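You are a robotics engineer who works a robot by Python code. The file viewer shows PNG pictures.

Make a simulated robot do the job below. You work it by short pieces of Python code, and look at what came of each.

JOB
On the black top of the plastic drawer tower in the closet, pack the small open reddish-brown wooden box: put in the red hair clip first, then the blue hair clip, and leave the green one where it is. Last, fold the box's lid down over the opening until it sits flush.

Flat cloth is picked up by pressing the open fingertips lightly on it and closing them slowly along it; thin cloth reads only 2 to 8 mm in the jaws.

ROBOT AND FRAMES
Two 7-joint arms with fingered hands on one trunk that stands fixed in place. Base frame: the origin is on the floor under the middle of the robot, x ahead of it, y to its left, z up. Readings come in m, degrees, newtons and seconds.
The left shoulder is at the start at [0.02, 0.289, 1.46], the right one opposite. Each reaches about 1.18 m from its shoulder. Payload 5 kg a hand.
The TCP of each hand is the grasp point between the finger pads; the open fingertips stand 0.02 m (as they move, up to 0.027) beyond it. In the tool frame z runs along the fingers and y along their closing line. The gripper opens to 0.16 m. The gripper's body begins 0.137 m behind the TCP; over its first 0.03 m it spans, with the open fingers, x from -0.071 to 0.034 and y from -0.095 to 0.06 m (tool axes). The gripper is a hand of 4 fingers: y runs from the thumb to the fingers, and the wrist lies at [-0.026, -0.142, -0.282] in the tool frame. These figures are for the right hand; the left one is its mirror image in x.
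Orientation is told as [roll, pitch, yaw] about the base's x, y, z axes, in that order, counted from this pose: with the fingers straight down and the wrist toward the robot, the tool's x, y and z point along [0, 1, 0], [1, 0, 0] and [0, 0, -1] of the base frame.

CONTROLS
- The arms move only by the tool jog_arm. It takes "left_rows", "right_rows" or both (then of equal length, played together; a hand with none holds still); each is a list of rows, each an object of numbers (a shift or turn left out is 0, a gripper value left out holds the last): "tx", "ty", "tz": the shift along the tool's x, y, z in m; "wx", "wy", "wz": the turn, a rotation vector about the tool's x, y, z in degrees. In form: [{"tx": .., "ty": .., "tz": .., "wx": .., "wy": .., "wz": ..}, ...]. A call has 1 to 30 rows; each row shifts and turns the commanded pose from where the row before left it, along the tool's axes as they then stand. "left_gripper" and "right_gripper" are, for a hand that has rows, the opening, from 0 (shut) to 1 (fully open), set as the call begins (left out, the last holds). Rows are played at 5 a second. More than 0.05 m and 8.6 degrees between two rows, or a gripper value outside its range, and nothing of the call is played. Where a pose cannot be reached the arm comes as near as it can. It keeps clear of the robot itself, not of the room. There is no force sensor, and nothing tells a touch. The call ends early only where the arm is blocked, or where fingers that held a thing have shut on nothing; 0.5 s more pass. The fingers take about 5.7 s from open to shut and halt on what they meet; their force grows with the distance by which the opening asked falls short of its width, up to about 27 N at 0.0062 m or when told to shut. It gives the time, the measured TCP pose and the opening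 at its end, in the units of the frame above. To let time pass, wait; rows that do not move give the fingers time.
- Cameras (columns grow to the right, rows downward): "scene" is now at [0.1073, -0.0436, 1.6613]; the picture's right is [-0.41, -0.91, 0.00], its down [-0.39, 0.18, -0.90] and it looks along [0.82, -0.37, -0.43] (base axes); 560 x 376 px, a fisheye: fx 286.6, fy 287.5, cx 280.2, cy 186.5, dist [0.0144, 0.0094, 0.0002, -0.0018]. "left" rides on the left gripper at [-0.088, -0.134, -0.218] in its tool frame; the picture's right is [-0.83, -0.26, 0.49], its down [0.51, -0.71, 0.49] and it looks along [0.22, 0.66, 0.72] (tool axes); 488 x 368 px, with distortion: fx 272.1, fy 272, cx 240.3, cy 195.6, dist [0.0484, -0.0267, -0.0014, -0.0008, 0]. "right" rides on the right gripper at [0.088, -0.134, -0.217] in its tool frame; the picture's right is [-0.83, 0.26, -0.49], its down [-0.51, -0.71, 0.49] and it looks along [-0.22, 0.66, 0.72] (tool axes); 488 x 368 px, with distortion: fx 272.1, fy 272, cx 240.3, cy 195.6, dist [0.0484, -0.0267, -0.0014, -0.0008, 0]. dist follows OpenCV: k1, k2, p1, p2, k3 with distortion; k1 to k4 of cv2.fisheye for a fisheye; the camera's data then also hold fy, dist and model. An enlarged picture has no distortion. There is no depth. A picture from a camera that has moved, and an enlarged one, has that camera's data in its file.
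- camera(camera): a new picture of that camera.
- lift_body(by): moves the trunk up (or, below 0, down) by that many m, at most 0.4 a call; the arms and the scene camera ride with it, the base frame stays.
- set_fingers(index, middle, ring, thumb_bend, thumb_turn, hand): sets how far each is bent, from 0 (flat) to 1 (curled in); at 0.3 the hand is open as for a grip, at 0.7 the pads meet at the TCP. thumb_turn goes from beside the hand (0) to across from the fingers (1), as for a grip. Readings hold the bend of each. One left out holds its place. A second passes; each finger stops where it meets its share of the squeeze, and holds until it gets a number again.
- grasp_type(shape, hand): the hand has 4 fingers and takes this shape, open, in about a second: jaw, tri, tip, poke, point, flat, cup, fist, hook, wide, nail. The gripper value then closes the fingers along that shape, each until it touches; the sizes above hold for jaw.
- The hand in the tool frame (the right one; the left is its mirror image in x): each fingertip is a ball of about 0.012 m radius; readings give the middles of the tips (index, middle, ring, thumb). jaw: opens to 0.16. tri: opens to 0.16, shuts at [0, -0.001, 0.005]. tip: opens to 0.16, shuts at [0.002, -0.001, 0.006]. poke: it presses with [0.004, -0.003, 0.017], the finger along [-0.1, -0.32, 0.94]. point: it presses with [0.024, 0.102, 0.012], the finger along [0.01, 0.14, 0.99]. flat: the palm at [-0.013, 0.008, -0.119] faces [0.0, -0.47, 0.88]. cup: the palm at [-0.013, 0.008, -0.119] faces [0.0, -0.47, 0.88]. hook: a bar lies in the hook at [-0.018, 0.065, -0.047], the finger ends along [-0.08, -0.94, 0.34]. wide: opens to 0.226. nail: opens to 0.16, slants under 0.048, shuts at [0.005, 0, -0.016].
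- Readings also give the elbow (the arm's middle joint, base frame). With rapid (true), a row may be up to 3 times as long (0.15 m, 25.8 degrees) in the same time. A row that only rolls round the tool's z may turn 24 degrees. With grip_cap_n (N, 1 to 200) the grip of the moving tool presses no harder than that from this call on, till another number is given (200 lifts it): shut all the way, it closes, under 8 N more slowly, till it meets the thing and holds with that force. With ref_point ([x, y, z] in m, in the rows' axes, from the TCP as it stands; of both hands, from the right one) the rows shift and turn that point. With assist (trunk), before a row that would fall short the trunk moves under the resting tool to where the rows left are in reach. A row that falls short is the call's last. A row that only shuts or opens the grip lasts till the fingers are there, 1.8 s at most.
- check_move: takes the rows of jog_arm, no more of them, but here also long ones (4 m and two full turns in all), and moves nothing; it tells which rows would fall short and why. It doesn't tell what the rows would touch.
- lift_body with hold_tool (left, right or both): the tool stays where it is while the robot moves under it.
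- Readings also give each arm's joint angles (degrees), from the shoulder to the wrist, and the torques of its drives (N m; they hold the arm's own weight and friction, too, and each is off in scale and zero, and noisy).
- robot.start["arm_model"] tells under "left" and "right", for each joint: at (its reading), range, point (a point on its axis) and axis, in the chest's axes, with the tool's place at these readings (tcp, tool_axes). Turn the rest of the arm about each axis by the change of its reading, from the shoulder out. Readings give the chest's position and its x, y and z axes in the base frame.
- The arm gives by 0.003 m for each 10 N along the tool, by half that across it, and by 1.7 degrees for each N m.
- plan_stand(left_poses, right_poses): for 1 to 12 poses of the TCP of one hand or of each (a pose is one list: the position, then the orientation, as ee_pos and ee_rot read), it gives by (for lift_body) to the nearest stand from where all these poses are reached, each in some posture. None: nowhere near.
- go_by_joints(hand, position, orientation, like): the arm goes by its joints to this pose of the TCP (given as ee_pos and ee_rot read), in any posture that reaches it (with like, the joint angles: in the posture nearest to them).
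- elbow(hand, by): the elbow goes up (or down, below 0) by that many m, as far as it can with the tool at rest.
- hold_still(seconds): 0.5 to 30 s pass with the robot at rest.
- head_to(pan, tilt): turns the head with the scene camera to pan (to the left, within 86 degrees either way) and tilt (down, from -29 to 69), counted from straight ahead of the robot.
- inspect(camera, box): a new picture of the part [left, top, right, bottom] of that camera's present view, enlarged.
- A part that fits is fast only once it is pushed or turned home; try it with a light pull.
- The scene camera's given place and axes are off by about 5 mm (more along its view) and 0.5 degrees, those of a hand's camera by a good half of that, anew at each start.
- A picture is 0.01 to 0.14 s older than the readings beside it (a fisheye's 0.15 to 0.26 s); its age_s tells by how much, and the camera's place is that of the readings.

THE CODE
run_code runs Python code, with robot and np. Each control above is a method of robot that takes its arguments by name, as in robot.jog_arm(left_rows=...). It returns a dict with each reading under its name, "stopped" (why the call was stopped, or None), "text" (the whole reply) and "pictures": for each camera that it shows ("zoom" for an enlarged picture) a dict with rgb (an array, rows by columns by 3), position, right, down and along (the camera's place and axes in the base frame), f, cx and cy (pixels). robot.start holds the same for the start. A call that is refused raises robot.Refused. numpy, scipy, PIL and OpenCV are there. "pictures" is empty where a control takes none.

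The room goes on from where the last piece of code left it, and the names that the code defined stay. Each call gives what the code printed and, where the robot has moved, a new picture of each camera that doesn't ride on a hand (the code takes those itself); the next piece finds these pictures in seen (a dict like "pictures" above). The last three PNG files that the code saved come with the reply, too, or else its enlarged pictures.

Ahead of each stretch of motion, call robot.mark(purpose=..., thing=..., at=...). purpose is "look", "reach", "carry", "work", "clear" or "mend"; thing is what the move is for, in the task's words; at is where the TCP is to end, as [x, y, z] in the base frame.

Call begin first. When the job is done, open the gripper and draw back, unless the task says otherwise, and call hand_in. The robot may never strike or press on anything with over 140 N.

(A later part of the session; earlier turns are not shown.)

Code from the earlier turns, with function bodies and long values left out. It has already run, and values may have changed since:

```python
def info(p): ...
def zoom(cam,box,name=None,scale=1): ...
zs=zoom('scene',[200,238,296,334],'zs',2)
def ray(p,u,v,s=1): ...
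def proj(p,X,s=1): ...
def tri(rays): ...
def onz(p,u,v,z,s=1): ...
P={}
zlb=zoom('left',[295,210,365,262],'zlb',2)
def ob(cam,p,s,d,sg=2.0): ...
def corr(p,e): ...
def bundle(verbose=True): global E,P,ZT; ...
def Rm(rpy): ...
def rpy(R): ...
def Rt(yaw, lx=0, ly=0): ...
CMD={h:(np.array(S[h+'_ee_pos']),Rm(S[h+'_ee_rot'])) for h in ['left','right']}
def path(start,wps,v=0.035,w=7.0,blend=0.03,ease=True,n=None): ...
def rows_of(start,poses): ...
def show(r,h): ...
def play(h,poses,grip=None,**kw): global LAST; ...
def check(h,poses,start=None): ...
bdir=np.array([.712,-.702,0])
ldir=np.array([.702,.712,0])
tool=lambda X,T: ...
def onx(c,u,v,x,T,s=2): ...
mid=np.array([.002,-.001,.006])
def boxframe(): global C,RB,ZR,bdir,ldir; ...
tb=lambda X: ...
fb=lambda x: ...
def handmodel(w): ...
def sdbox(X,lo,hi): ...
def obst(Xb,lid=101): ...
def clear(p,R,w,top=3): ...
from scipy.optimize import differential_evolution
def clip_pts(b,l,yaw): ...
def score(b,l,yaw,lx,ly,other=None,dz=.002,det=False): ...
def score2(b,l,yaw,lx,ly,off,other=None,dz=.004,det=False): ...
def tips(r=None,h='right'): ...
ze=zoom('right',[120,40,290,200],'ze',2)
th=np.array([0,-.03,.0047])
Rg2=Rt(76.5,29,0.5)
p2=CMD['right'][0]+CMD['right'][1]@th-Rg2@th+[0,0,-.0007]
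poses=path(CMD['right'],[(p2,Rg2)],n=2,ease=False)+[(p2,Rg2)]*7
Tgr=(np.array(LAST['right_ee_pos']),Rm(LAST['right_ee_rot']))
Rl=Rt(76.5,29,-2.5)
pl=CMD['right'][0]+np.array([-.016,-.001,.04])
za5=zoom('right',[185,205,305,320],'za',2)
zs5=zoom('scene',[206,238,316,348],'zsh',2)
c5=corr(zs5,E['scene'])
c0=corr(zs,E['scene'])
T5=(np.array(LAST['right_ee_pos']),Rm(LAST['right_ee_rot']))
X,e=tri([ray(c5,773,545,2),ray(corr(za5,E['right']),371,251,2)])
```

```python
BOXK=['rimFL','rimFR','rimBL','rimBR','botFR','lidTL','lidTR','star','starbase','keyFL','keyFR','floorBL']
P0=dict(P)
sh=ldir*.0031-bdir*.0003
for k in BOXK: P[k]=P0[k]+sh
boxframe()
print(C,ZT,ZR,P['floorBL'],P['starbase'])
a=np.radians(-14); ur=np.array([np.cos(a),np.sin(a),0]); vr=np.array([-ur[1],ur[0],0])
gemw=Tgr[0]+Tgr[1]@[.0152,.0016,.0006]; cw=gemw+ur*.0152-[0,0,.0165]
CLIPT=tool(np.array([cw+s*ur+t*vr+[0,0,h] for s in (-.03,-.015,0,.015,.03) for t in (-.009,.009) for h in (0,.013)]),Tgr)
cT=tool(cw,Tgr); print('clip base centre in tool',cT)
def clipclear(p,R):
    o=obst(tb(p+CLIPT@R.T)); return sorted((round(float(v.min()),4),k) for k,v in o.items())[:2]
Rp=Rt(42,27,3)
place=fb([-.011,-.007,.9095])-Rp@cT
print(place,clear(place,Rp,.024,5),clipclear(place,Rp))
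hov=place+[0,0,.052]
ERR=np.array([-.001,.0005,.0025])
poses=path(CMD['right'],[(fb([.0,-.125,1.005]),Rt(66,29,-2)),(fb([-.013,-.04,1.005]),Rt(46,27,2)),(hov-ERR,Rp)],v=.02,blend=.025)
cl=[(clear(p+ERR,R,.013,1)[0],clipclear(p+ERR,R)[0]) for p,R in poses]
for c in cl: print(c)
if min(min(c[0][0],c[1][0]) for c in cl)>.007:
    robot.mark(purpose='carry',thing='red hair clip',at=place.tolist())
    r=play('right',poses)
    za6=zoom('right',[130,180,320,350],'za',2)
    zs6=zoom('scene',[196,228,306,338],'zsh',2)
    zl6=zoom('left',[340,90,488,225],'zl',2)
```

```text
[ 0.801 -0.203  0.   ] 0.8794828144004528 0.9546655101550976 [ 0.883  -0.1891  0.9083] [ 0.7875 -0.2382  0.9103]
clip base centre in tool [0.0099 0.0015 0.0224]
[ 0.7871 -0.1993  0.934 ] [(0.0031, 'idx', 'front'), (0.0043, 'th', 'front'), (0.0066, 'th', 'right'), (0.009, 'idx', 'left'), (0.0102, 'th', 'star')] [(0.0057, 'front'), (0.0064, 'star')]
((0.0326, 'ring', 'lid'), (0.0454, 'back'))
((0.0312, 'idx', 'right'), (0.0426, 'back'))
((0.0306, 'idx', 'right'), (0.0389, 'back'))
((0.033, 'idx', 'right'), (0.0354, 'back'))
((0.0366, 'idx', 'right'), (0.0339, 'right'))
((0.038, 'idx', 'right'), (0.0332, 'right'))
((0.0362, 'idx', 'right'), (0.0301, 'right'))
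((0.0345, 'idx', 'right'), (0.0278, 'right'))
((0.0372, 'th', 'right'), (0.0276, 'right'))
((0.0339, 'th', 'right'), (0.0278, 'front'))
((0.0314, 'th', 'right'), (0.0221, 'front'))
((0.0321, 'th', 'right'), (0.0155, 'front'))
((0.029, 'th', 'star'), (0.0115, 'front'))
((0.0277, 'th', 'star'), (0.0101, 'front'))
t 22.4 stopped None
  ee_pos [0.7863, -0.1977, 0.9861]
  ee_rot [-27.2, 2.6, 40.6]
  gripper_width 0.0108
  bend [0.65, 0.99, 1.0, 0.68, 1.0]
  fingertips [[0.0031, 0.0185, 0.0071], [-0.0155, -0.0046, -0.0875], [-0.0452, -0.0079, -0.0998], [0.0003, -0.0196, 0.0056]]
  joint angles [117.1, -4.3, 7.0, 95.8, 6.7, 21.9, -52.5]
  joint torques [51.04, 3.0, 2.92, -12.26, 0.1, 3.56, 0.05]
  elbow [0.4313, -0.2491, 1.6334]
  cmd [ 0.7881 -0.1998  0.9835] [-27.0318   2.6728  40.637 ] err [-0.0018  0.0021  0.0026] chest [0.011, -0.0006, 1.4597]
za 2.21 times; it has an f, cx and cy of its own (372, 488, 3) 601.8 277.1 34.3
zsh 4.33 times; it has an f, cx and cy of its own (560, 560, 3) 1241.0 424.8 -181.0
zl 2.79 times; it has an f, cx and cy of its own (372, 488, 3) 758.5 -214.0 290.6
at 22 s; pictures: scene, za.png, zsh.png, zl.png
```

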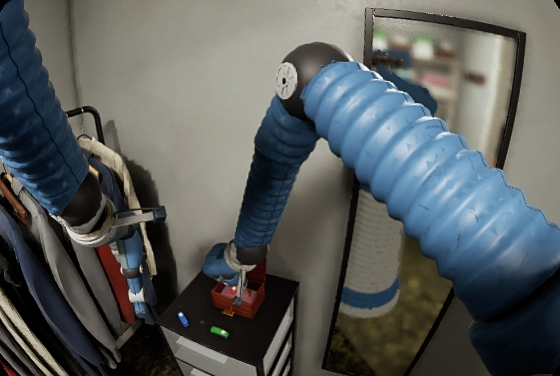

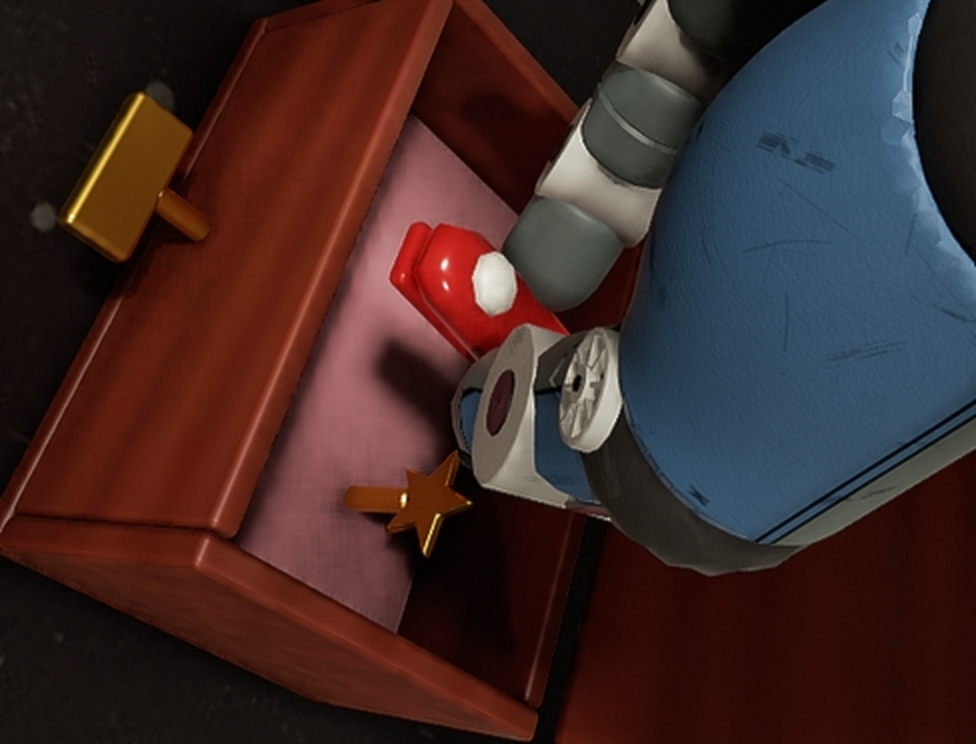

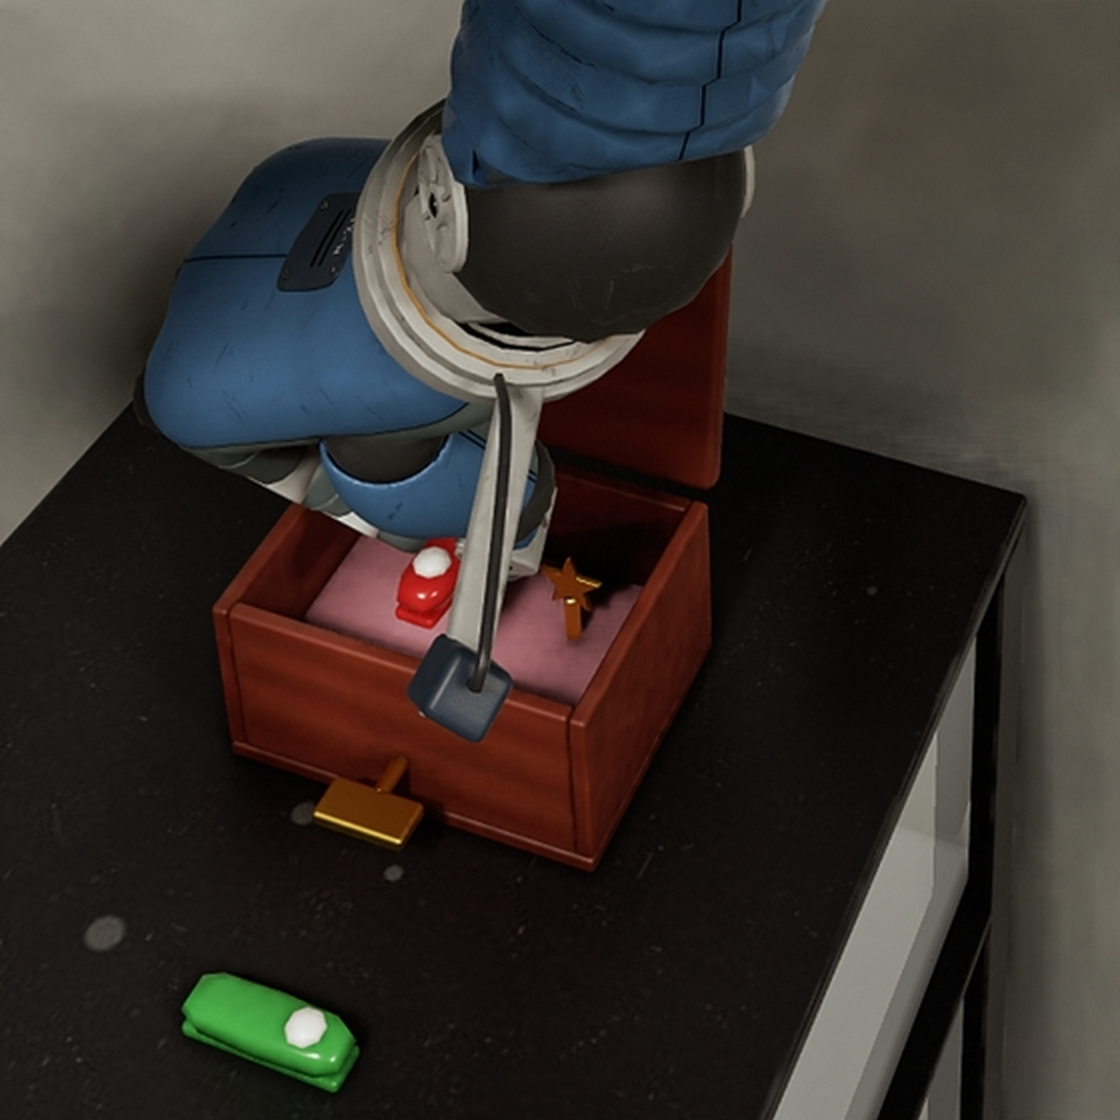

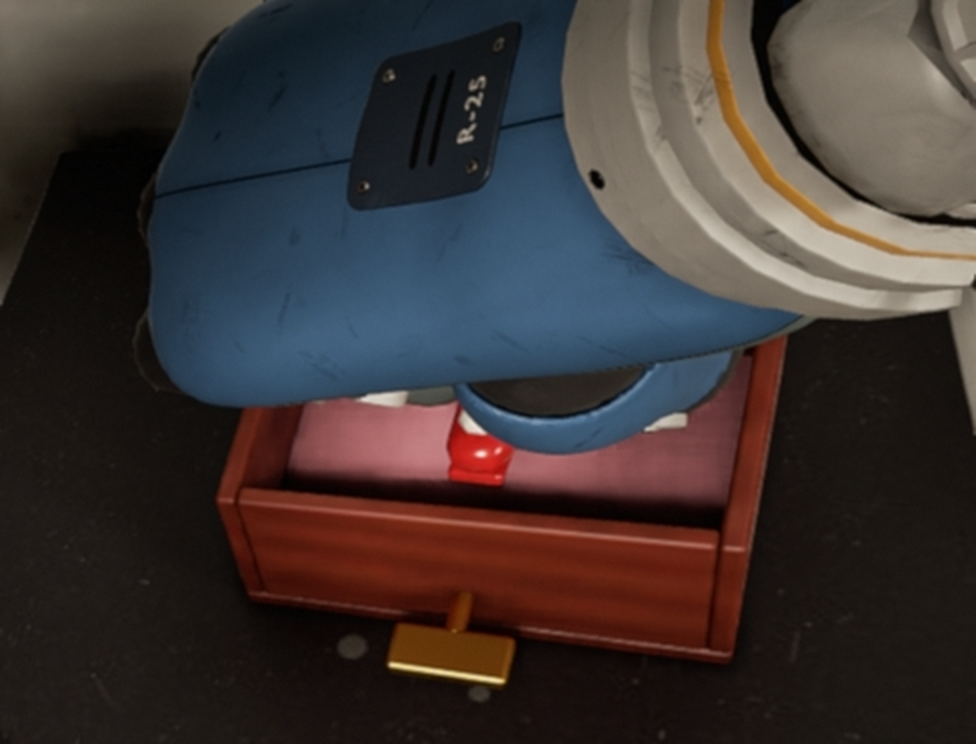

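```python
T6=(np.array(LAST['right_ee_pos']),Rm(LAST['right_ee_rot']))
ca=corr(za6,E['right']);cs=corr(zs6,E['scene']);cl=corr(zl6,E['left'])
ks=['T_s1','star','starbase','rimFR','rimBR','keyFL','keyFR','rimFL']
for k in ks: print(k,proj(ca,P[k],2),proj(cs,P[k],2),proj(cl,P[k],2))
for n,rs in [('frontL',[ray(ca,418,226,2),ray(cs,398,615,2),ray(cl,452,480,2)]),('frontR',[ray(ca,394,280,2),ray(cs,430,624,2),ray(cl,501,483,2)]),('gem',[ray(ca,494,283,2),ray(cs,431,562,2)]),('star',[ray(ca,432,503,2),ray(cs,570,584,2)]),('starL',[ray(ca,456,453,2),ray(cs,542,568,2)]),('starbase',[ray(ca,350,498,2),ray(cs,574,634,2)])]:
    X,e=tri(rs); print(n,tb(X),e,tool(X,T6))
print('pred clip',tb(T6[0]+CLIPT@T6[1].T)[[0,2,16,18]])
# floor height from the edges where the floor meets the left and back walls
def onplane(c,u,v,ax,val,s=2):
    o,d=ray(c,u,v,s); o=tb(o); d=d@RB; return o+d*(val-o[ax])/d[ax]
print(onplane(ca,415,117,1,.0675),onplane(ca,510,205,1,.0675),onplane(ca,400,625,0,.0475),onplane(ca,415,565,0,.0475))
print('front inner',onplane(ca,241,535,2,ZR),onplane(ca,410,115,2,ZR))
```

```text
T_s1 [[ 47.0898 208.2467]] [[393.3217 873.0958]] [[480.2573 692.5433]]
star [[427.2507 491.1095]] [[569.3064 585.9842]] [[625.23   383.2763]]
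starbase [[349.1555 489.2734]] [[573.8021 637.5322]] [[624.7052 427.3014]]
rimFR [[195.5255 552.4382]] [[583.5763 725.6464]] [[747.7082 551.5006]]
rimBR [[530.1605 731.663 ]] [[706.6566 505.9373]] [[801.1297 255.5468]]
keyFL [[144.9122  81.9252]] [[311.2611 813.0309]] [[386.3838 664.5144]]
keyFR [[ 66.2742 211.1489]] [[399.7168 845.7868]] [[504.626  684.2502]]
rimFL [[452.1367 -38.9971]] [[214.3882 606.4532]] [[219.0586 496.8359]]
frontL [-0.0439  0.002   0.9658] [0.0018 0.0012 0.0016] [0.0361 0.0074 0.0039]
frontR [-0.0441 -0.0115  0.9662] [0.0019 0.0017 0.0012] [ 0.0355 -0.006   0.0044]
gem [-0.0191  0.0018  0.9692] [0.0012 0.0012] [0.0126 0.0089 0.0121]
star [ 0.0029 -0.0414  0.9521] [0.0004 0.0004] [-0.0011 -0.0318  0.0405]
starL [ 0.0099 -0.0263  0.9476] [0.0006 0.0006] [-0.0046 -0.016   0.0465]
starbase [ 0.0049 -0.0406  0.9242] [0.0006 0.0006] [ 0.0099 -0.0295  0.0661]
pred clip [[-0.0432 -0.013   0.963 ]
 [-0.0419  0.0049  0.9621]
 [ 0.0165 -0.0177  0.961 ]
 [ 0.0179  0.0002  0.9602]]
[-0.0084  0.0675  0.9068] [0.0383 0.0675 0.909 ] [ 0.0475 -0.0564  0.9112] [ 0.0475 -0.0412  0.9096]
front inner [-0.046  -0.0685  0.9547] [-0.0478  0.0294  0.9547]
at 22 s; pictures: none, as the robot has not moved
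```

```python
Rp=Rt(42.5,25,3)
place=fb([-.0092,-.008,.9105])-Rp@cT
print(place,clear(place,Rp,.024,5),clipclear(place,Rp),tb(place+CLIPT@Rp.T)[[0,2,16,18]])
ERR=T6[0]-CMD['right'][0]
poses=path(CMD['right'],[(place-ERR+[0,0,.04],Rp),(place-ERR,Rp)],v=.011,blend=.008)
r=play('right',poses)
T7=(np.array(LAST['right_ee_pos']),Rm(LAST['right_ee_rot'])); print(tb(T7[0]+CLIPT@T7[1].T)[[0,2,16,18]],clear(*T7,.024,5))
za7=zoom('right',[130,180,320,350],'za',2)
ca=corr(za7,E['right'])
for k in ks: print(k,proj(ca,P[k],2))
zl7=zoom('left',[340,90,488,225],'zl',2)
```

```text
[ 0.7883 -0.202   0.9351] [(0.0059, 'th', 'right'), (0.0069, 'idx', 'front'), (0.0074, 'th', 'star'), (0.0086, 'th', 'front'), (0.0111, 'idx', 'left')] [(0.0068, 'star'), (0.0077, 'front')] [[-0.0396 -0.0149  0.9131]
 [-0.0385  0.0031  0.9122]
 [ 0.0201 -0.0191  0.9088]
 [ 0.0212 -0.0011  0.9079]]
t 24.8 stopped None
  ee_pos [0.7894, -0.2035, 0.9347]
  ee_rot [-25.1, 2.5, 41.1]
  gripper_width 0.0121
  bend [0.65, 0.97, 0.99, 0.67, 1.0]
  fingertips [[0.0031, 0.0185, 0.0071], [-0.0162, -0.0053, -0.084], [-0.0454, -0.0095, -0.0965], [0.0003, -0.0196, 0.0056]]
  joint angles [110.9, -1.2, 8.1, 91.3, 3.2, 21.8, -52.3]
  joint torques [52.25, 1.57, 5.89, -12.48, 0.05, 3.47, 0.08]
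  elbow [0.4509, -0.2743, 1.5878]
  cmd [ 0.7901 -0.2041  0.9325] [-25.0301   2.7187  41.2312] err [-0.0007  0.0006  0.0022] chest [0.0111, -0.0008, 1.4597]
[[-0.0377 -0.015   0.9126]
 [-0.0365  0.0029  0.9118]
 [ 0.022  -0.0193  0.9085]
 [ 0.0232 -0.0014  0.9076]] [(0.0054, 'th', 'right'), (0.0055, 'th', 'star'), (0.0084, 'idx', 'front'), (0.0099, 'th', 'front'), (0.0113, 'idx', 'left')]
za 2.21 times; it has an f, cx and cy of its own (372, 488, 3) 601.8 277.1 34.3
T_s1 [[165.9998 175.6693]]
star [[592.6216 485.2442]]
starbase [[498.2778 486.2397]]
rimFR [[373.7547 548.5881]]
rimBR [[720.9518 756.436 ]]
keyFL [[274.0294  30.8706]]
keyFR [[197.1592 170.8481]]
rimFL [[ 599.8418 -102.8186]]
zl 2.79 times; it has an f, cx and cy of its own (372, 488, 3) 758.5 -214.0 290.6
at 25 s; pictures: scene, za.png, zl.png
```

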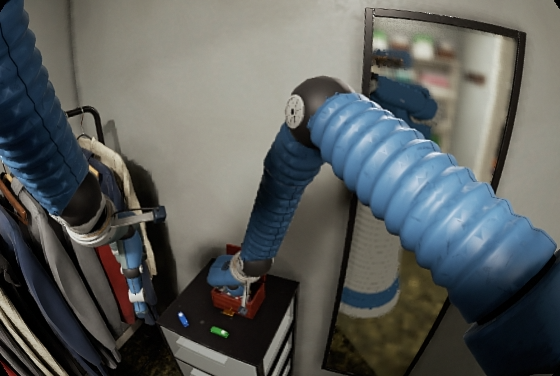

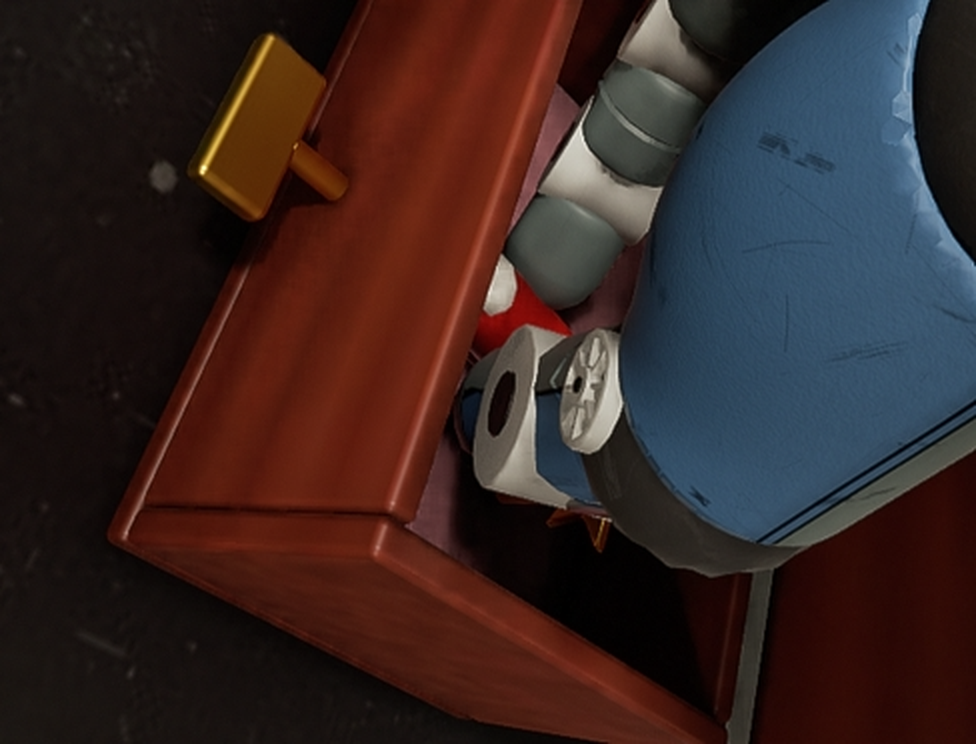

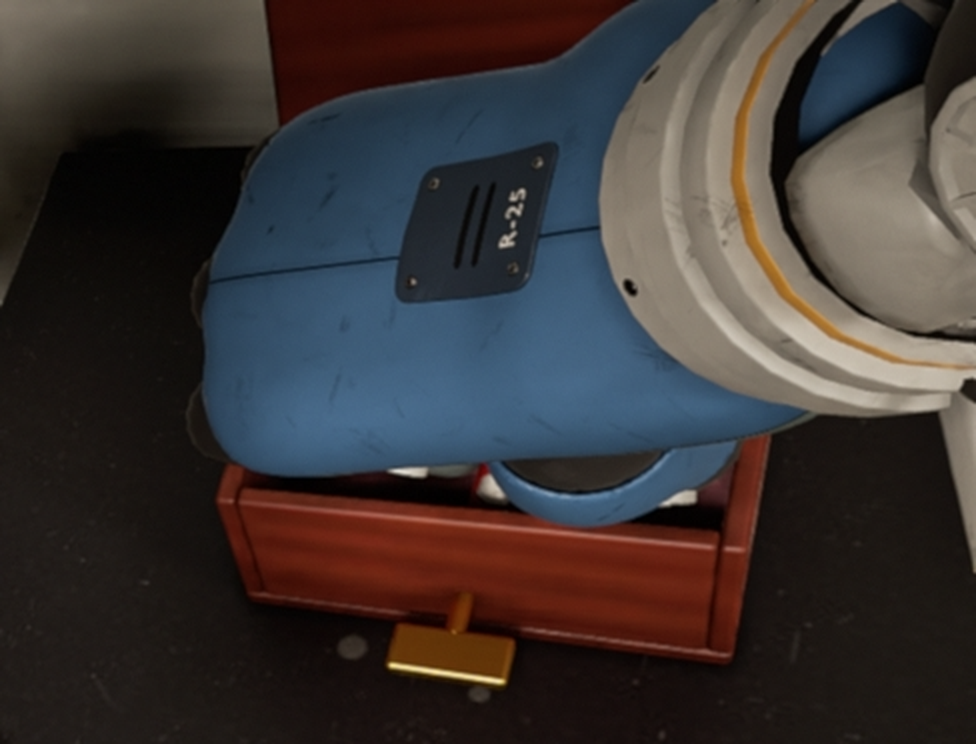

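```python
up=CMD['right'][0]+[0,0,.062]-bdir*.003
robot.mark(purpose='clear',thing='red hair clip',at=(up+ERR).tolist())
poses=[CMD['right']]*4+path(CMD['right'],[(up,Rp)],v=.016)
r=play('right',poses,grip=0.15)
za8=zoom('right',[130,180,320,350],'za',2)
ca=corr(za8,E['right'])
for k in ks: print(k,proj(ca,P[k],2))
zl8=zoom('left',[340,90,488,225],'zl',2)
```

```text
t 28.1 stopped None
  ee_pos [0.7867, -0.2002, 0.995]
  ee_rot [-25.1, 2.5, 41.1]
  gripper_width 0.0209
  bend [0.62, 0.93, 0.95, 0.65, 1.0]
  fingertips [[0.0013, 0.0257, 0.0072], [-0.016, -0.006, -0.0747], [-0.0453, -0.0111, -0.0866], [0.0001, -0.0258, 0.0046]]
  joint angles [118.2, -1.8, 7.9, 95.8, 4.0, 19.2, -51.4]
  joint torques [51.25, 2.24, 3.89, -12.58, 0.26, 3.51, 0.03]
  elbow [0.4303, -0.268, 1.6423]
  cmd [ 0.788  -0.202   0.9945] [-25.0301   2.7187  41.2312] err [-0.0013  0.0018  0.0005] chest [0.0107, -0.0007, 1.4597]
za 2.21 times; it has an f, cx and cy of its own (372, 488, 3) 601.8 277.1 34.3
T_s1 [[ 30.0542 214.4261]]
star [[403.4551 485.5564]]
starbase [[330.4816 486.2867]]
rimFR [[159.8895 538.9969]]
rimBR [[506.8188 721.4938]]
keyFL [[120.3755  89.3267]]
keyFR [[ 42.6331 214.508 ]]
rimFL [[420.4221 -33.4517]]
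zl 2.79 times; it has an f, cx and cy of its own (372, 488, 3) 758.5 -214.0 290.6
at 28 s; pictures: scene, za.png, zl.png
```

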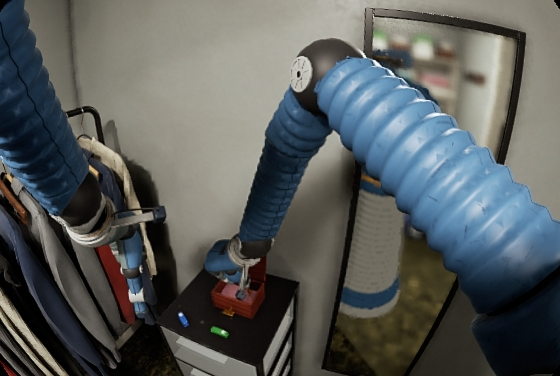

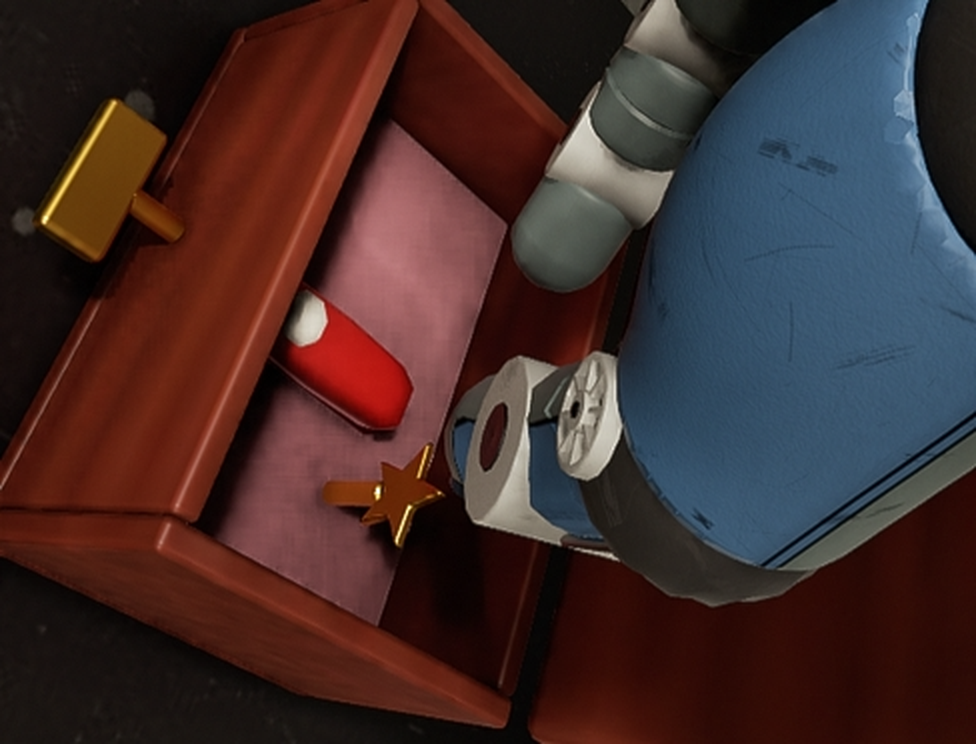

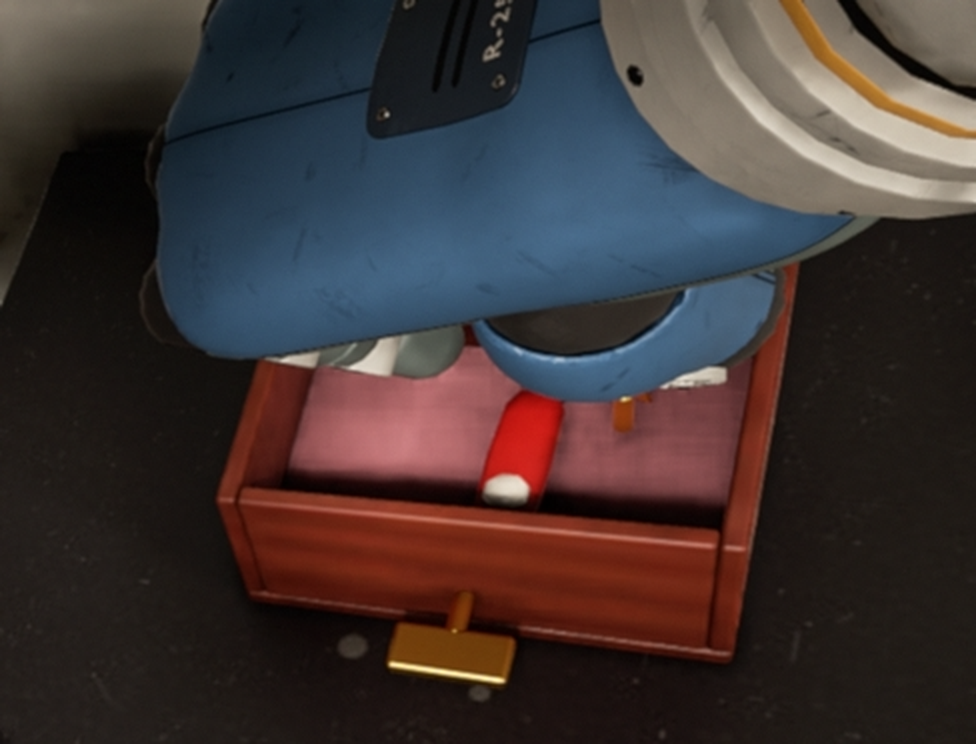

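```python
ZF=.909
ca=corr(za8,E['right']);cl=corr(zl8,E['left'])
X,e=tri([ray(ca,305,320,2),ray(cl,506,491,2)]); print('red gem',tb(X),e)
print(tb(onz(cl,506,491,ZF+.0165,2)),tb(onz(ca,305,320,ZF+.0165,2)),'end',tb(onz(ca,407,406,ZF+.012,2)),tb(onz(cl,540,392,ZF+.012,2)))
def cylpts(c,r,hw):
    a=np.linspace(0,2*np.pi,14,endpoint=False)
    return np.array([[c[0]+x,c[1]+(r-.002)*np.cos(t),c[2]+(r-.002)*np.sin(t),.002] for x in (-hw+.002,0,hw-.002) for t in a])
def handmodel(w):
    d=(w-.0336)/2
    ch={'idx':[((.0023,.029+d,.007),.012),((.003,.044+.85*d,-.015),.012),((.006,.058+.55*d,-.052),.0125),((.015,.051,-.118),.017)],
    'mid':[((-.016,.052,-.118),.017),((-.016,.047,-.05),.0125),((-.016,.005,-.048),.012),((-.016,-.006,-.073),.012)],
    'ring':[((-.05,.047,-.122),.02),((-.046,.035,-.06),.0125),((-.045,-.003,-.062),.012),((-.045,-.011,-.087),.012)],
    'th':[((0,-.0306-d,.005),.014),((0,-.045-.85*d,-.026),.014),((0,-.056-.5*d,-.075),.017),((0,-.06,-.15),.027)],
    'palm':[((-.055,.035,-.13),.022),((-.058,-.07,-.185),.024),((-.026,-.142,-.282),.05)]}
    out={}
    for k,c in ch.items():
        A=np.array([list(a)+[r] for a,r in c]); L=[np.linspace(A[i],A[i+1],10) for i in range(len(A)-1)]
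        if k!='palm':
            for j in (1,2): L.append(cylpts(A[j,:3],.015 if k=='th' else .013,.016 if k=='th' else .015))
        out[k]=np.concatenate(L)
    return out
A27=np.concatenate(list(handmodel(.023).values())); A27=A27[A27[:,2]>-.14]
REDB=(-.008,-.0075,39.5)
for dz in (.004,.007,.010,.014):
  for y2 in [(60,120),(20,60),(-30,25)]:
    f=lambda x:-score2(*x,other=REDB,dz=dz)
    s=differential_evolution(f,[(-.03,.03),(0,.05),y2,(0,32),(-10,10),(-.005,.005)],seed=0,maxiter=60,popsize=10,polish=False,recombination=.9,mutation=(.4,.8))
    print(dz,s.x,score2(*s.x,other=REDB,dz=dz,det=True))
c=corr(zlb,E['left'])
b1=onz(c,436,541,ZT+.002,2);b2=onz(c,509,478,ZT+.002,2); f1=onz(c,183,254,ZT+.012,2);f2_=onz(c,237,207,ZT+.012,2)
print(b1,b2,f1,f2_,P['bluegem'],onz(c,259,279,ZT+.0165,2)); d=(f1+f2_-b1-b2)/2; print(np.degrees(np.arctan2(d[1],d[0])),(b1+b2+f1+f2_)/4)
```

```text
red gem [-0.0189 -0.0059  0.9186] [0.0004 0.0004]
[-0.0235 -0.0069  0.9255] [-0.0232 -0.0092  0.9255] end [ 0.0215 -0.0094  0.921 ] [ 0.0205 -0.0088  0.921 ]
0.004 [ 0.0089  0.0293 89.5837 20.763  -1.3877 -0.0042] {'h_other': 0.0001, 'h_back': 0.0001, 'h_front': 0.0001, 'h_left': 0.0001, 'c_other': 0.0001}
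0.004 [-0.0033  0.0072 39.3544  5.3511  8.1577 -0.0015] {'h_other': -0.0041, 'h_left': -0.0041, 'c_other': -0.004, 'h_star': 0.004, 'h_lid': 0.0052}
0.004 [ -0.0077   0.0286 -15.7964  14.3995   7.2525   0.005 ] {'h_front': -0.0032, 'c_other': -0.0032, 'h_lid': -0.0032, 'h_left': -0.0031, 'h_other': -0.0006}
0.007 [ 0.0115  0.0294 86.4228 28.6717 -3.2563 -0.0048] {'c_other': 0.0013, 'h_left': 0.0013, 'h_star': 0.0014, 'h_back': 0.0014, 'h_other': 0.0014}
0.007 [ 0.0034  0.0087 39.5518  4.4943  6.5037 -0.0018] {'h_other': -0.0022, 'h_left': -0.0022, 'c_other': -0.0022, 'h_star': -0.0019, 'h_lid': -0.0009}
0.007 [  0.0087   0.0289 -14.2326  17.8607  -9.999    0.0033] {'h_back': -0.003, 'h_front': -0.003, 'h_left': -0.0026, 'h_other': -0.0023, 'c_other': -0.001}
0.01 [ 0.0131  0.0298 86.002  31.8584 -3.7596 -0.0049] {'c_other': 0.0022, 'h_back': 0.0022, 'h_left': 0.0023, 'h_front': 0.0023, 'h_star': 0.0023}
0.01 [ 0.0035  0.0105 39.4978 11.1114  3.5013 -0.0018] {'c_other': -0.0005, 'h_other': -0.0005, 'h_star': -0.0005, 'h_left': -0.0005, 'h_lid': 0.0084}
0.01 [ 0.0067  0.029  -8.5001  8.4517 -9.9598  0.003 ] {'h_other': -0.0012, 'h_back': -0.0012, 'h_front': -0.0012, 'h_left': -0.0012, 'h_lid': -0.0001}
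0.014 [ 0.0139  0.0307 83.9375 31.9503 -6.361  -0.005 ] {'c_other': 0.0037, 'h_left': 0.0037, 'h_back': 0.0037, 'h_front': 0.0038, 'h_star': 0.004}
0.014 [-0.0028  0.013  39.49    8.6176 -1.19    0.0023] {'h_left': 0.0013, 'c_other': 0.0014, 'h_other': 0.0014, 'h_star': 0.0015, 'h_lid': 0.0098}
0.014 [ 0.0174  0.0136 12.244  21.2208 -6.2584  0.0007] {'h_star': 0.0003, 'c_back': 0.0003, 'h_left': 0.0003, 'h_other': 0.0003, 'c_other': 0.0003}
[0.7556 0.0061 0.8815] [ 0.7591 -0.0079  0.8815] [0.8125 0.0181 0.8915] [0.8152 0.0072 0.8915] [0.7999 0.0092 0.8961] [0.7999 0.0093 0.896 ]
13.459538799531778 [0.7856 0.0059 0.8865]
at 28 s; pictures: none, as the robot has not moved
```

```python
ab=np.radians(13.5); ub=np.array([np.cos(ab),np.sin(ab),0]); vb=np.array([-ub[1],ub[0],0])
blue=np.array([.7856,.0059,ZT])
Rb=Rt(102.5,27,-2)
gb=blue-ub*.003+[0,0,.015]-Rb@mid
print(gb,rpy(Rb))
ERR=np.array([-.001,.001,.002])
poses=path(CMD['right'],[(np.array([.775,-.13,1.005]),Rt(58,26,1)),(np.array([.768,-.005,.975]),Rt(98,27,-2)),(gb+[-.003,0,.035]-ERR,Rb),(gb+[0,0,.014]-ERR,Rb)],v=.028,blend=.025)
print([clear(p+ERR,R,.0336,1)[0] for p,R in poses])
c=check('right',poses)
if c.get('every row is in reach') is not None and min(clear(p+ERR,R,.0336,1)[0][0] for p,R in poses)>.012:
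    robot.mark(purpose='reach',thing='blue hair clip',at=gb.tolist())
    r=play('right',poses,grip=.215)
    za9=zoom('right',[185,205,305,320],'za',2)
    print(proj(corr(za9,E['right']),P['bluegem'],2),tips()[[0,3]])
    zl9=zoom('left',[260,170,400,290],'zl',2)
```

```text
[0.7816 0.0058 0.9008] [-27.0141  -1.7819 103.4083]
[(0.0356, 'th', 'right'), (0.0312, 'idx', 'front'), (0.0271, 'idx', 'front'), (0.0309, 'idx', 'front'), (0.0332, 'th', 'front'), (0.0342, 'th', 'front'), (0.0378, 'th', 'front'), (0.0442, 'th', 'front'), (0.0529, 'th', 'front'), (0.064, 'th', 'front'), (0.069, 'th', 'front'), (0.0641, 'th', 'front'), (0.0621, 'th', 'front'), (0.0612, 'th', 'front'), (0.0604, 'th', 'front')]
every row is in reach
right fingertips at the last pose, as now bent (base frame): [[0.778, 0.03, 0.908], [0.765, -0.007, 0.987], [0.786, -0.008, 1.012], [0.79, -0.019, 0.909]]
t 31.6 stopped None
  ee_pos [0.7822, 0.0052, 0.9161]
  ee_rot [-27.1, -1.6, 103.3]
  gripper_width 0.0382
  bend [0.61, 0.93, 0.95, 0.61, 1.0]
  fingertips [[0.0072, 0.0294, 0.0063], [-0.0194, -0.0054, -0.0727], [-0.0453, -0.0111, -0.0866], [-0.0004, -0.0308, 0.0037]]
  joint angles [80.9, 20.3, 65.5, 68.1, -43.3, -24.0, -98.5]
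  joint torques [53.83, -2.93, 22.51, 0.44, 1.96, 1.71, -0.12]
  elbow [0.4406, -0.4146, 1.3799]
  cmd [0.7826 0.0048 0.9128] [-27.0141  -1.7819 103.4083] err [-0.0004  0.0004  0.0033] chest [0.0119, -0.0013, 1.46]
za 3.26 times; it has an f, cx and cy of its own (372, 488, 3) 887.2 228.5 -30.6
[[421.5602 374.3898]] [[ 0.7719  0.0332  0.908 ]
 [ 0.7912 -0.0242  0.9121]]
zl 3.11 times; it has an f, cx and cy of its own (372, 488, 3) 846.7 -32.1 79.5
at 32 s; pictures: scene, za.png, zl.png
```

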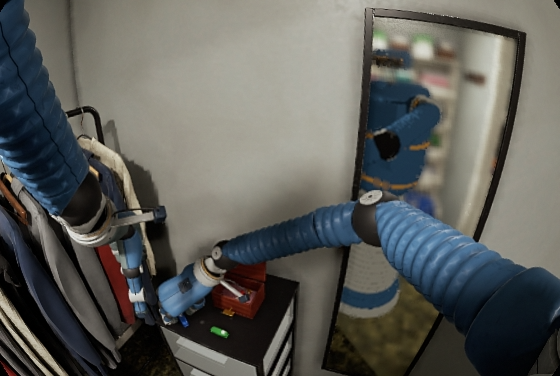

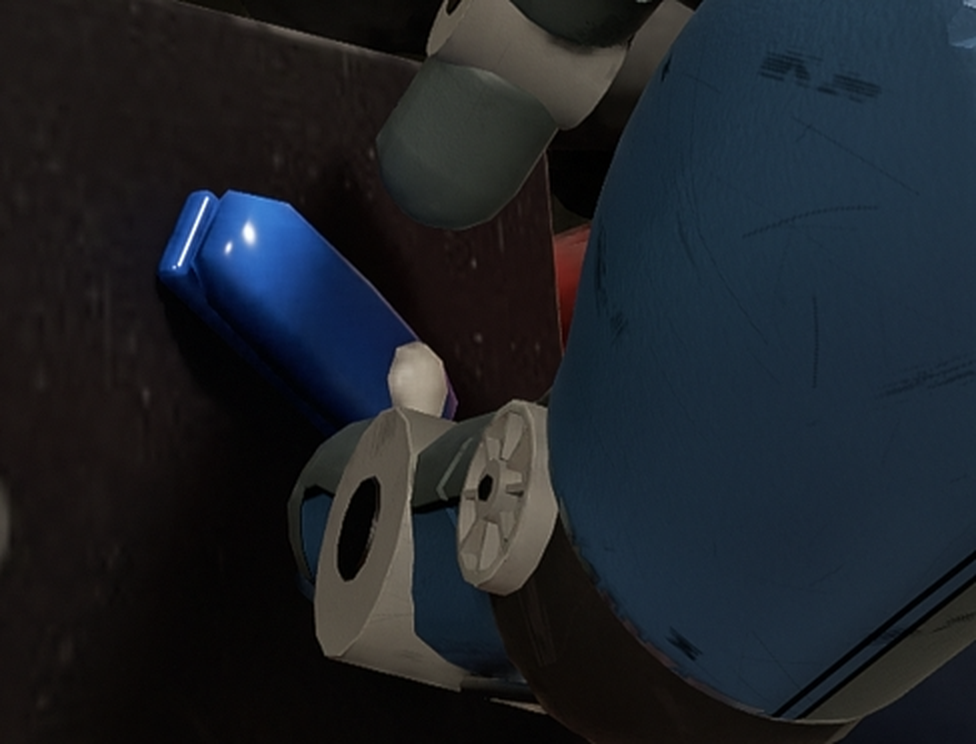

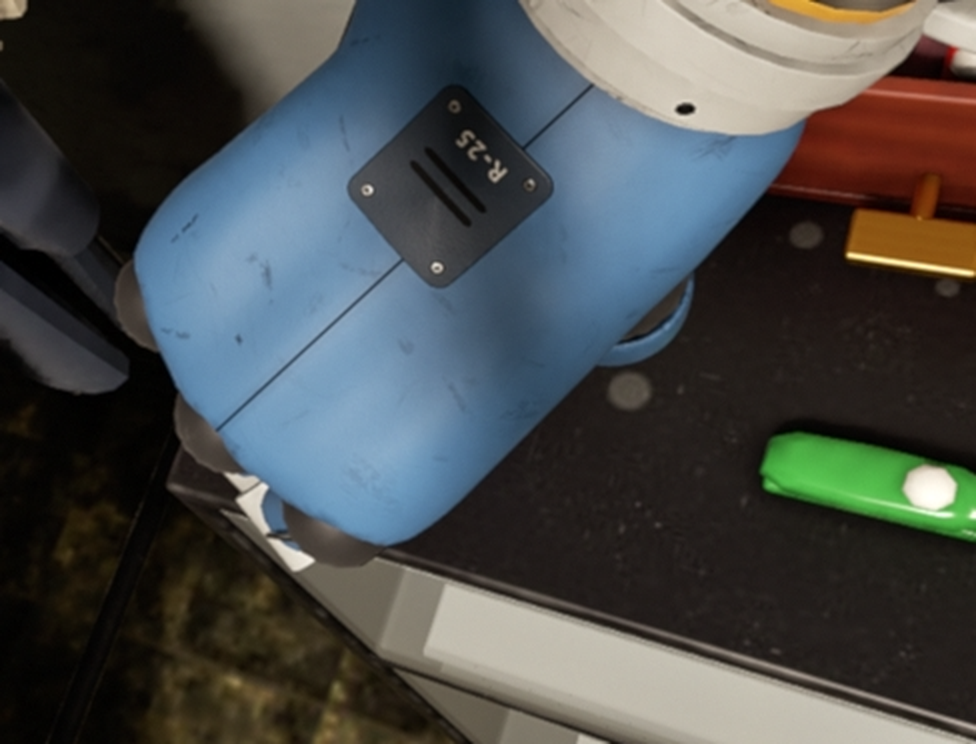

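```python
Rb2=Rt(101,27,-3)
p2=CMD['right'][0]+[.0008,0,-.015]
r=play('right',path(CMD['right'],[(p2,Rb2)],n=3,ease=False)); print(tips()[[0,3]])
r=play('right',[CMD['right']],grip=0.0,grip_cap_n=5); print(tips()[[0,3]])
za10=zoom('right',[185,205,305,320],'za',2)
print(proj(corr(za10,E['right']),P['bluegem'],2))
zs10=zoom('scene',[150,280,230,350],'zsh',2)
```

```text
t 32.9 stopped None
  ee_pos [0.7835, 0.005, 0.9051]
  ee_rot [-27.1, -3.0, 102.3]
  gripper_width 0.037
  bend [0.62, 0.93, 0.95, 0.61, 1.0]
  fingertips [[0.0096, 0.0284, 0.0073], [-0.0226, -0.005, -0.0738], [-0.0453, -0.0111, -0.0866], [-0.0004, -0.0308, 0.0037]]
  joint angles [78.6, 20.5, 67.4, 66.7, -42.3, -24.0, -100.5]
  joint torques [47.44, -0.55, 19.79, -1.11, 1.18, 1.57, -0.02]
  elbow [0.4388, -0.4175, 1.3623]
  cmd [0.7834 0.0048 0.8978] [-27.0318  -2.6728 102.363 ] err [0.0001 0.0002 0.0073] chest [0.0103, -0.0014, 1.4595]
[[ 0.7722  0.0322  0.8957]
 [ 0.792  -0.0245  0.9004]]
t 35.3 stopped None
  ee_pos [0.7833, 0.0052, 0.9021]
  ee_rot [-27.0, -3.0, 102.3]
  gripper_width 0.0221
  bend [0.62, 0.98, 0.99, 0.71, 1.0]
  fingertips [[0.0051, 0.0292, 0.006], [-0.0189, -0.0068, -0.085], [-0.0451, -0.0104, -0.0978], [0.0006, -0.011, 0.0041]]
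  joint angles [78.5, 20.4, 67.3, 66.6, -42.3, -23.9, -100.4]
  joint torques [50.22, -1.93, 20.44, -0.43, 1.56, 1.79, 0.06]
  elbow [0.4392, -0.4137, 1.362]
  cmd [0.7834 0.0048 0.8978] [-27.0318  -2.6728 102.363 ] err [-0.0001  0.0004  0.0043] chest [0.0108, -0.0013, 1.4593]
[[ 0.7752  0.0337  0.896 ]
 [ 0.7869 -0.005   0.8976]]
za 3.26 times; it has an f, cx and cy of its own (372, 488, 3) 887.2 228.5 -30.6
[[492.0728 377.5203]]
zsh 5.35 times; it has an f, cx and cy of its own (560, 560, 3) 1534.2 840.8 -507.4
at 35 s; pictures: scene, za.png, zsh.png
```

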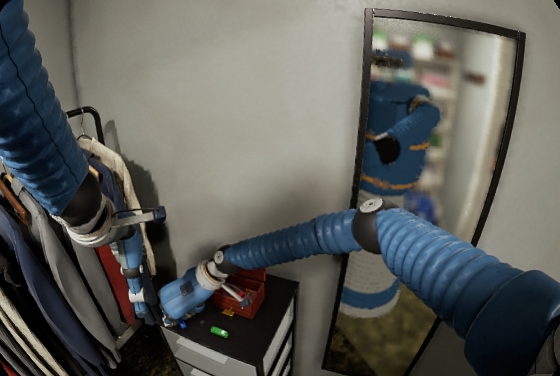

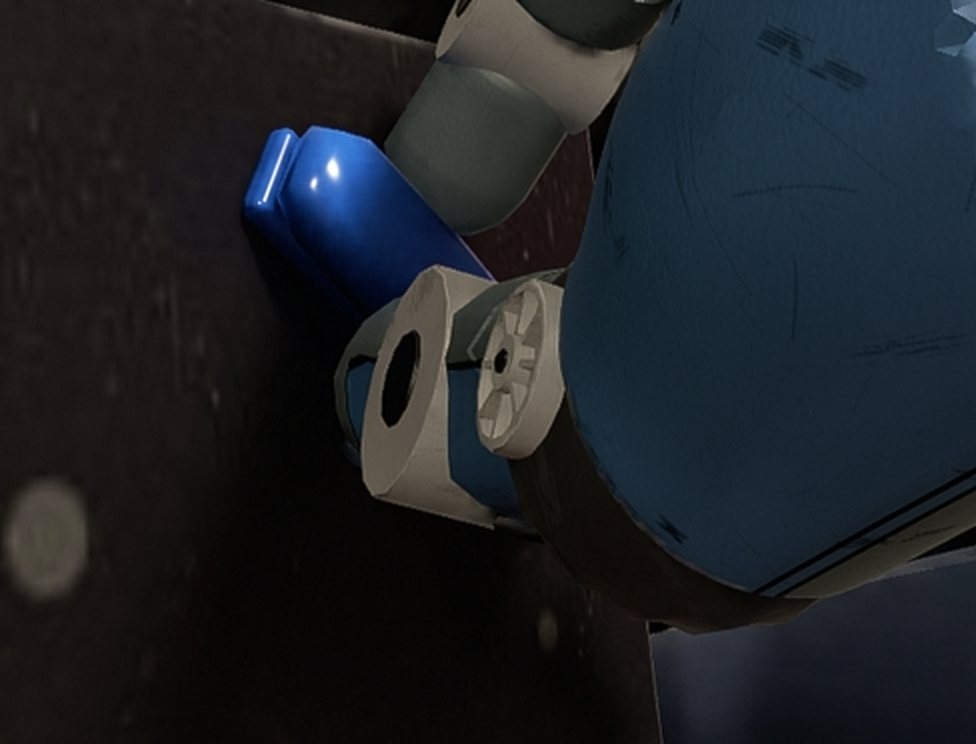

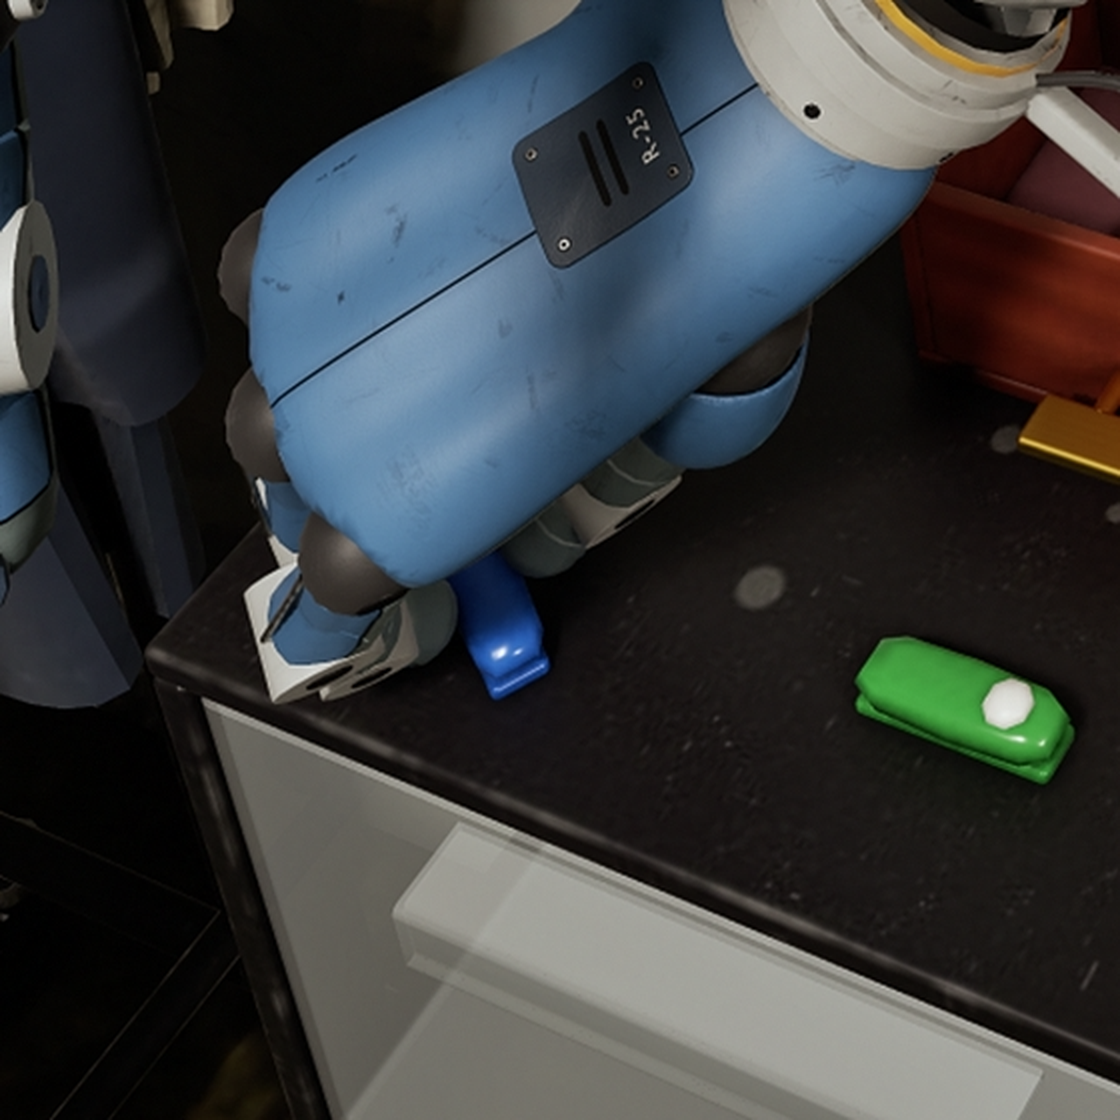

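```python
Tgb=(np.array(LAST['right_ee_pos']),Rm(LAST['right_ee_rot']))
robot.mark(purpose='carry',thing='blue hair clip',at=fb([.01,.028,.94]).tolist())
p0,Rr=CMD['right']
r=play('right',[(p0+[0,0,h],Rr) for h in (.003,.007,.013,.021,.029,.037)]); print(tips()[[0,3]])
za11=zoom('right',[185,205,305,320],'za',2)
zs11=zoom('scene',[150,272,230,342],'zsh',2)
```

```text
t: 37.2
left_ee_pos: [0.6378, 0.063, 1.2242]
left_ee_rot: [0.2, 0.3, 0.0]
left_gripper_width: 0.1597
left_shape: jaw
left_bend: [0.3, 0.3, 0.3, 0.3, 0.97]
left_fingertips: [[-0.0119, 0.0915, 0.0054], [0.0192, 0.0924, 0.0064], [0.048, 0.0934, 0.0004], [0.0001, -0.0927, 0.0019]]
left_joint angles: [156.8, -22.8, 13.1, 117.2, 80.2, 0.7, -54.3]
left_joint torques: [32.61, 15.4, -6.82, -12.64, 0.42, 2.09, 0.03]
left_elbow: [0.212, 0.1071, 1.8242]
right_ee_pos: [0.7841, 0.0057, 0.936]
right_ee_rot: [-27.0, -2.6, 102.4]
right_gripper_width: 0.0107
right_shape: tip
right_bend: [0.64, 0.93, 0.95, 0.71, 1.0]
right_fingertips: [[0.0033, 0.0228, 0.0064], [-0.0153, -0.006, -0.0731], [-0.045, -0.011, -0.0873], [0.0002, -0.0102, 0.0039]]
right_joint angles: [82.9, 21.3, 64.9, 70.4, -42.5, -23.2, -96.8]
right_joint torques: [54.58, -1.32, 22.93, -1.63, 1.89, 1.81, 0.12]
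right_elbow: [0.4422, -0.4235, 1.393]
right joints allow a turn about the tool's z of: [160.0, -90.0]
trunk travel left (down, up): [-0.462, 0.228]
chest position: [0.0123, -0.0008, 1.4594]
chest axes: [[1.0, 0.0, -0.008], [0.0, 1.0, 0.0012], [0.008, -0.0012, 1.0]]
head pan, tilt: [-24.3, 25.0]
stopped in row 6 (right hand): the held thing left the tool; the commanded pose is now the measured one
t 37.2 stopped stopped in row 6 (right hand): the held thing left the tool; the commanded pose is now the measured one
  ee_pos [0.7841, 0.0057, 0.936]
  ee_rot [-27.0, -2.6, 102.4]
  gripper_width 0.0107
  bend [0.64, 0.93, 0.95, 0.71, 1.0]
  fingertips [[0.0033, 0.0228, 0.0064], [-0.0153, -0.006, -0.0731], [-0.045, -0.011, -0.0873], [0.0002, -0.0102, 0.0039]]
  joint angles [82.9, 21.3, 64.9, 70.4, -42.5, -23.2, -96.8]
  joint torques [54.58, -1.32, 22.93, -1.63, 1.89, 1.81, 0.12]
  elbow [0.4422, -0.4235, 1.393]
  cmd [0.7834 0.0048 0.9348] [-27.0318  -2.6728 102.363 ] err [0.0007 0.0009 0.0012] chest [0.0123, -0.0008, 1.4594]
[[ 0.7791  0.0283  0.9298]
 [ 0.7878 -0.0038  0.932 ]]
za 3.26 times; it has an f, cx and cy of its own (372, 488, 3) 887.2 228.5 -30.6
zsh 5.44 times; it has an f, cx and cy of its own (560, 560, 3) 1559.0 844.0 -463.7
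at 38 s; pictures: scene, za.png, zsh.png
```

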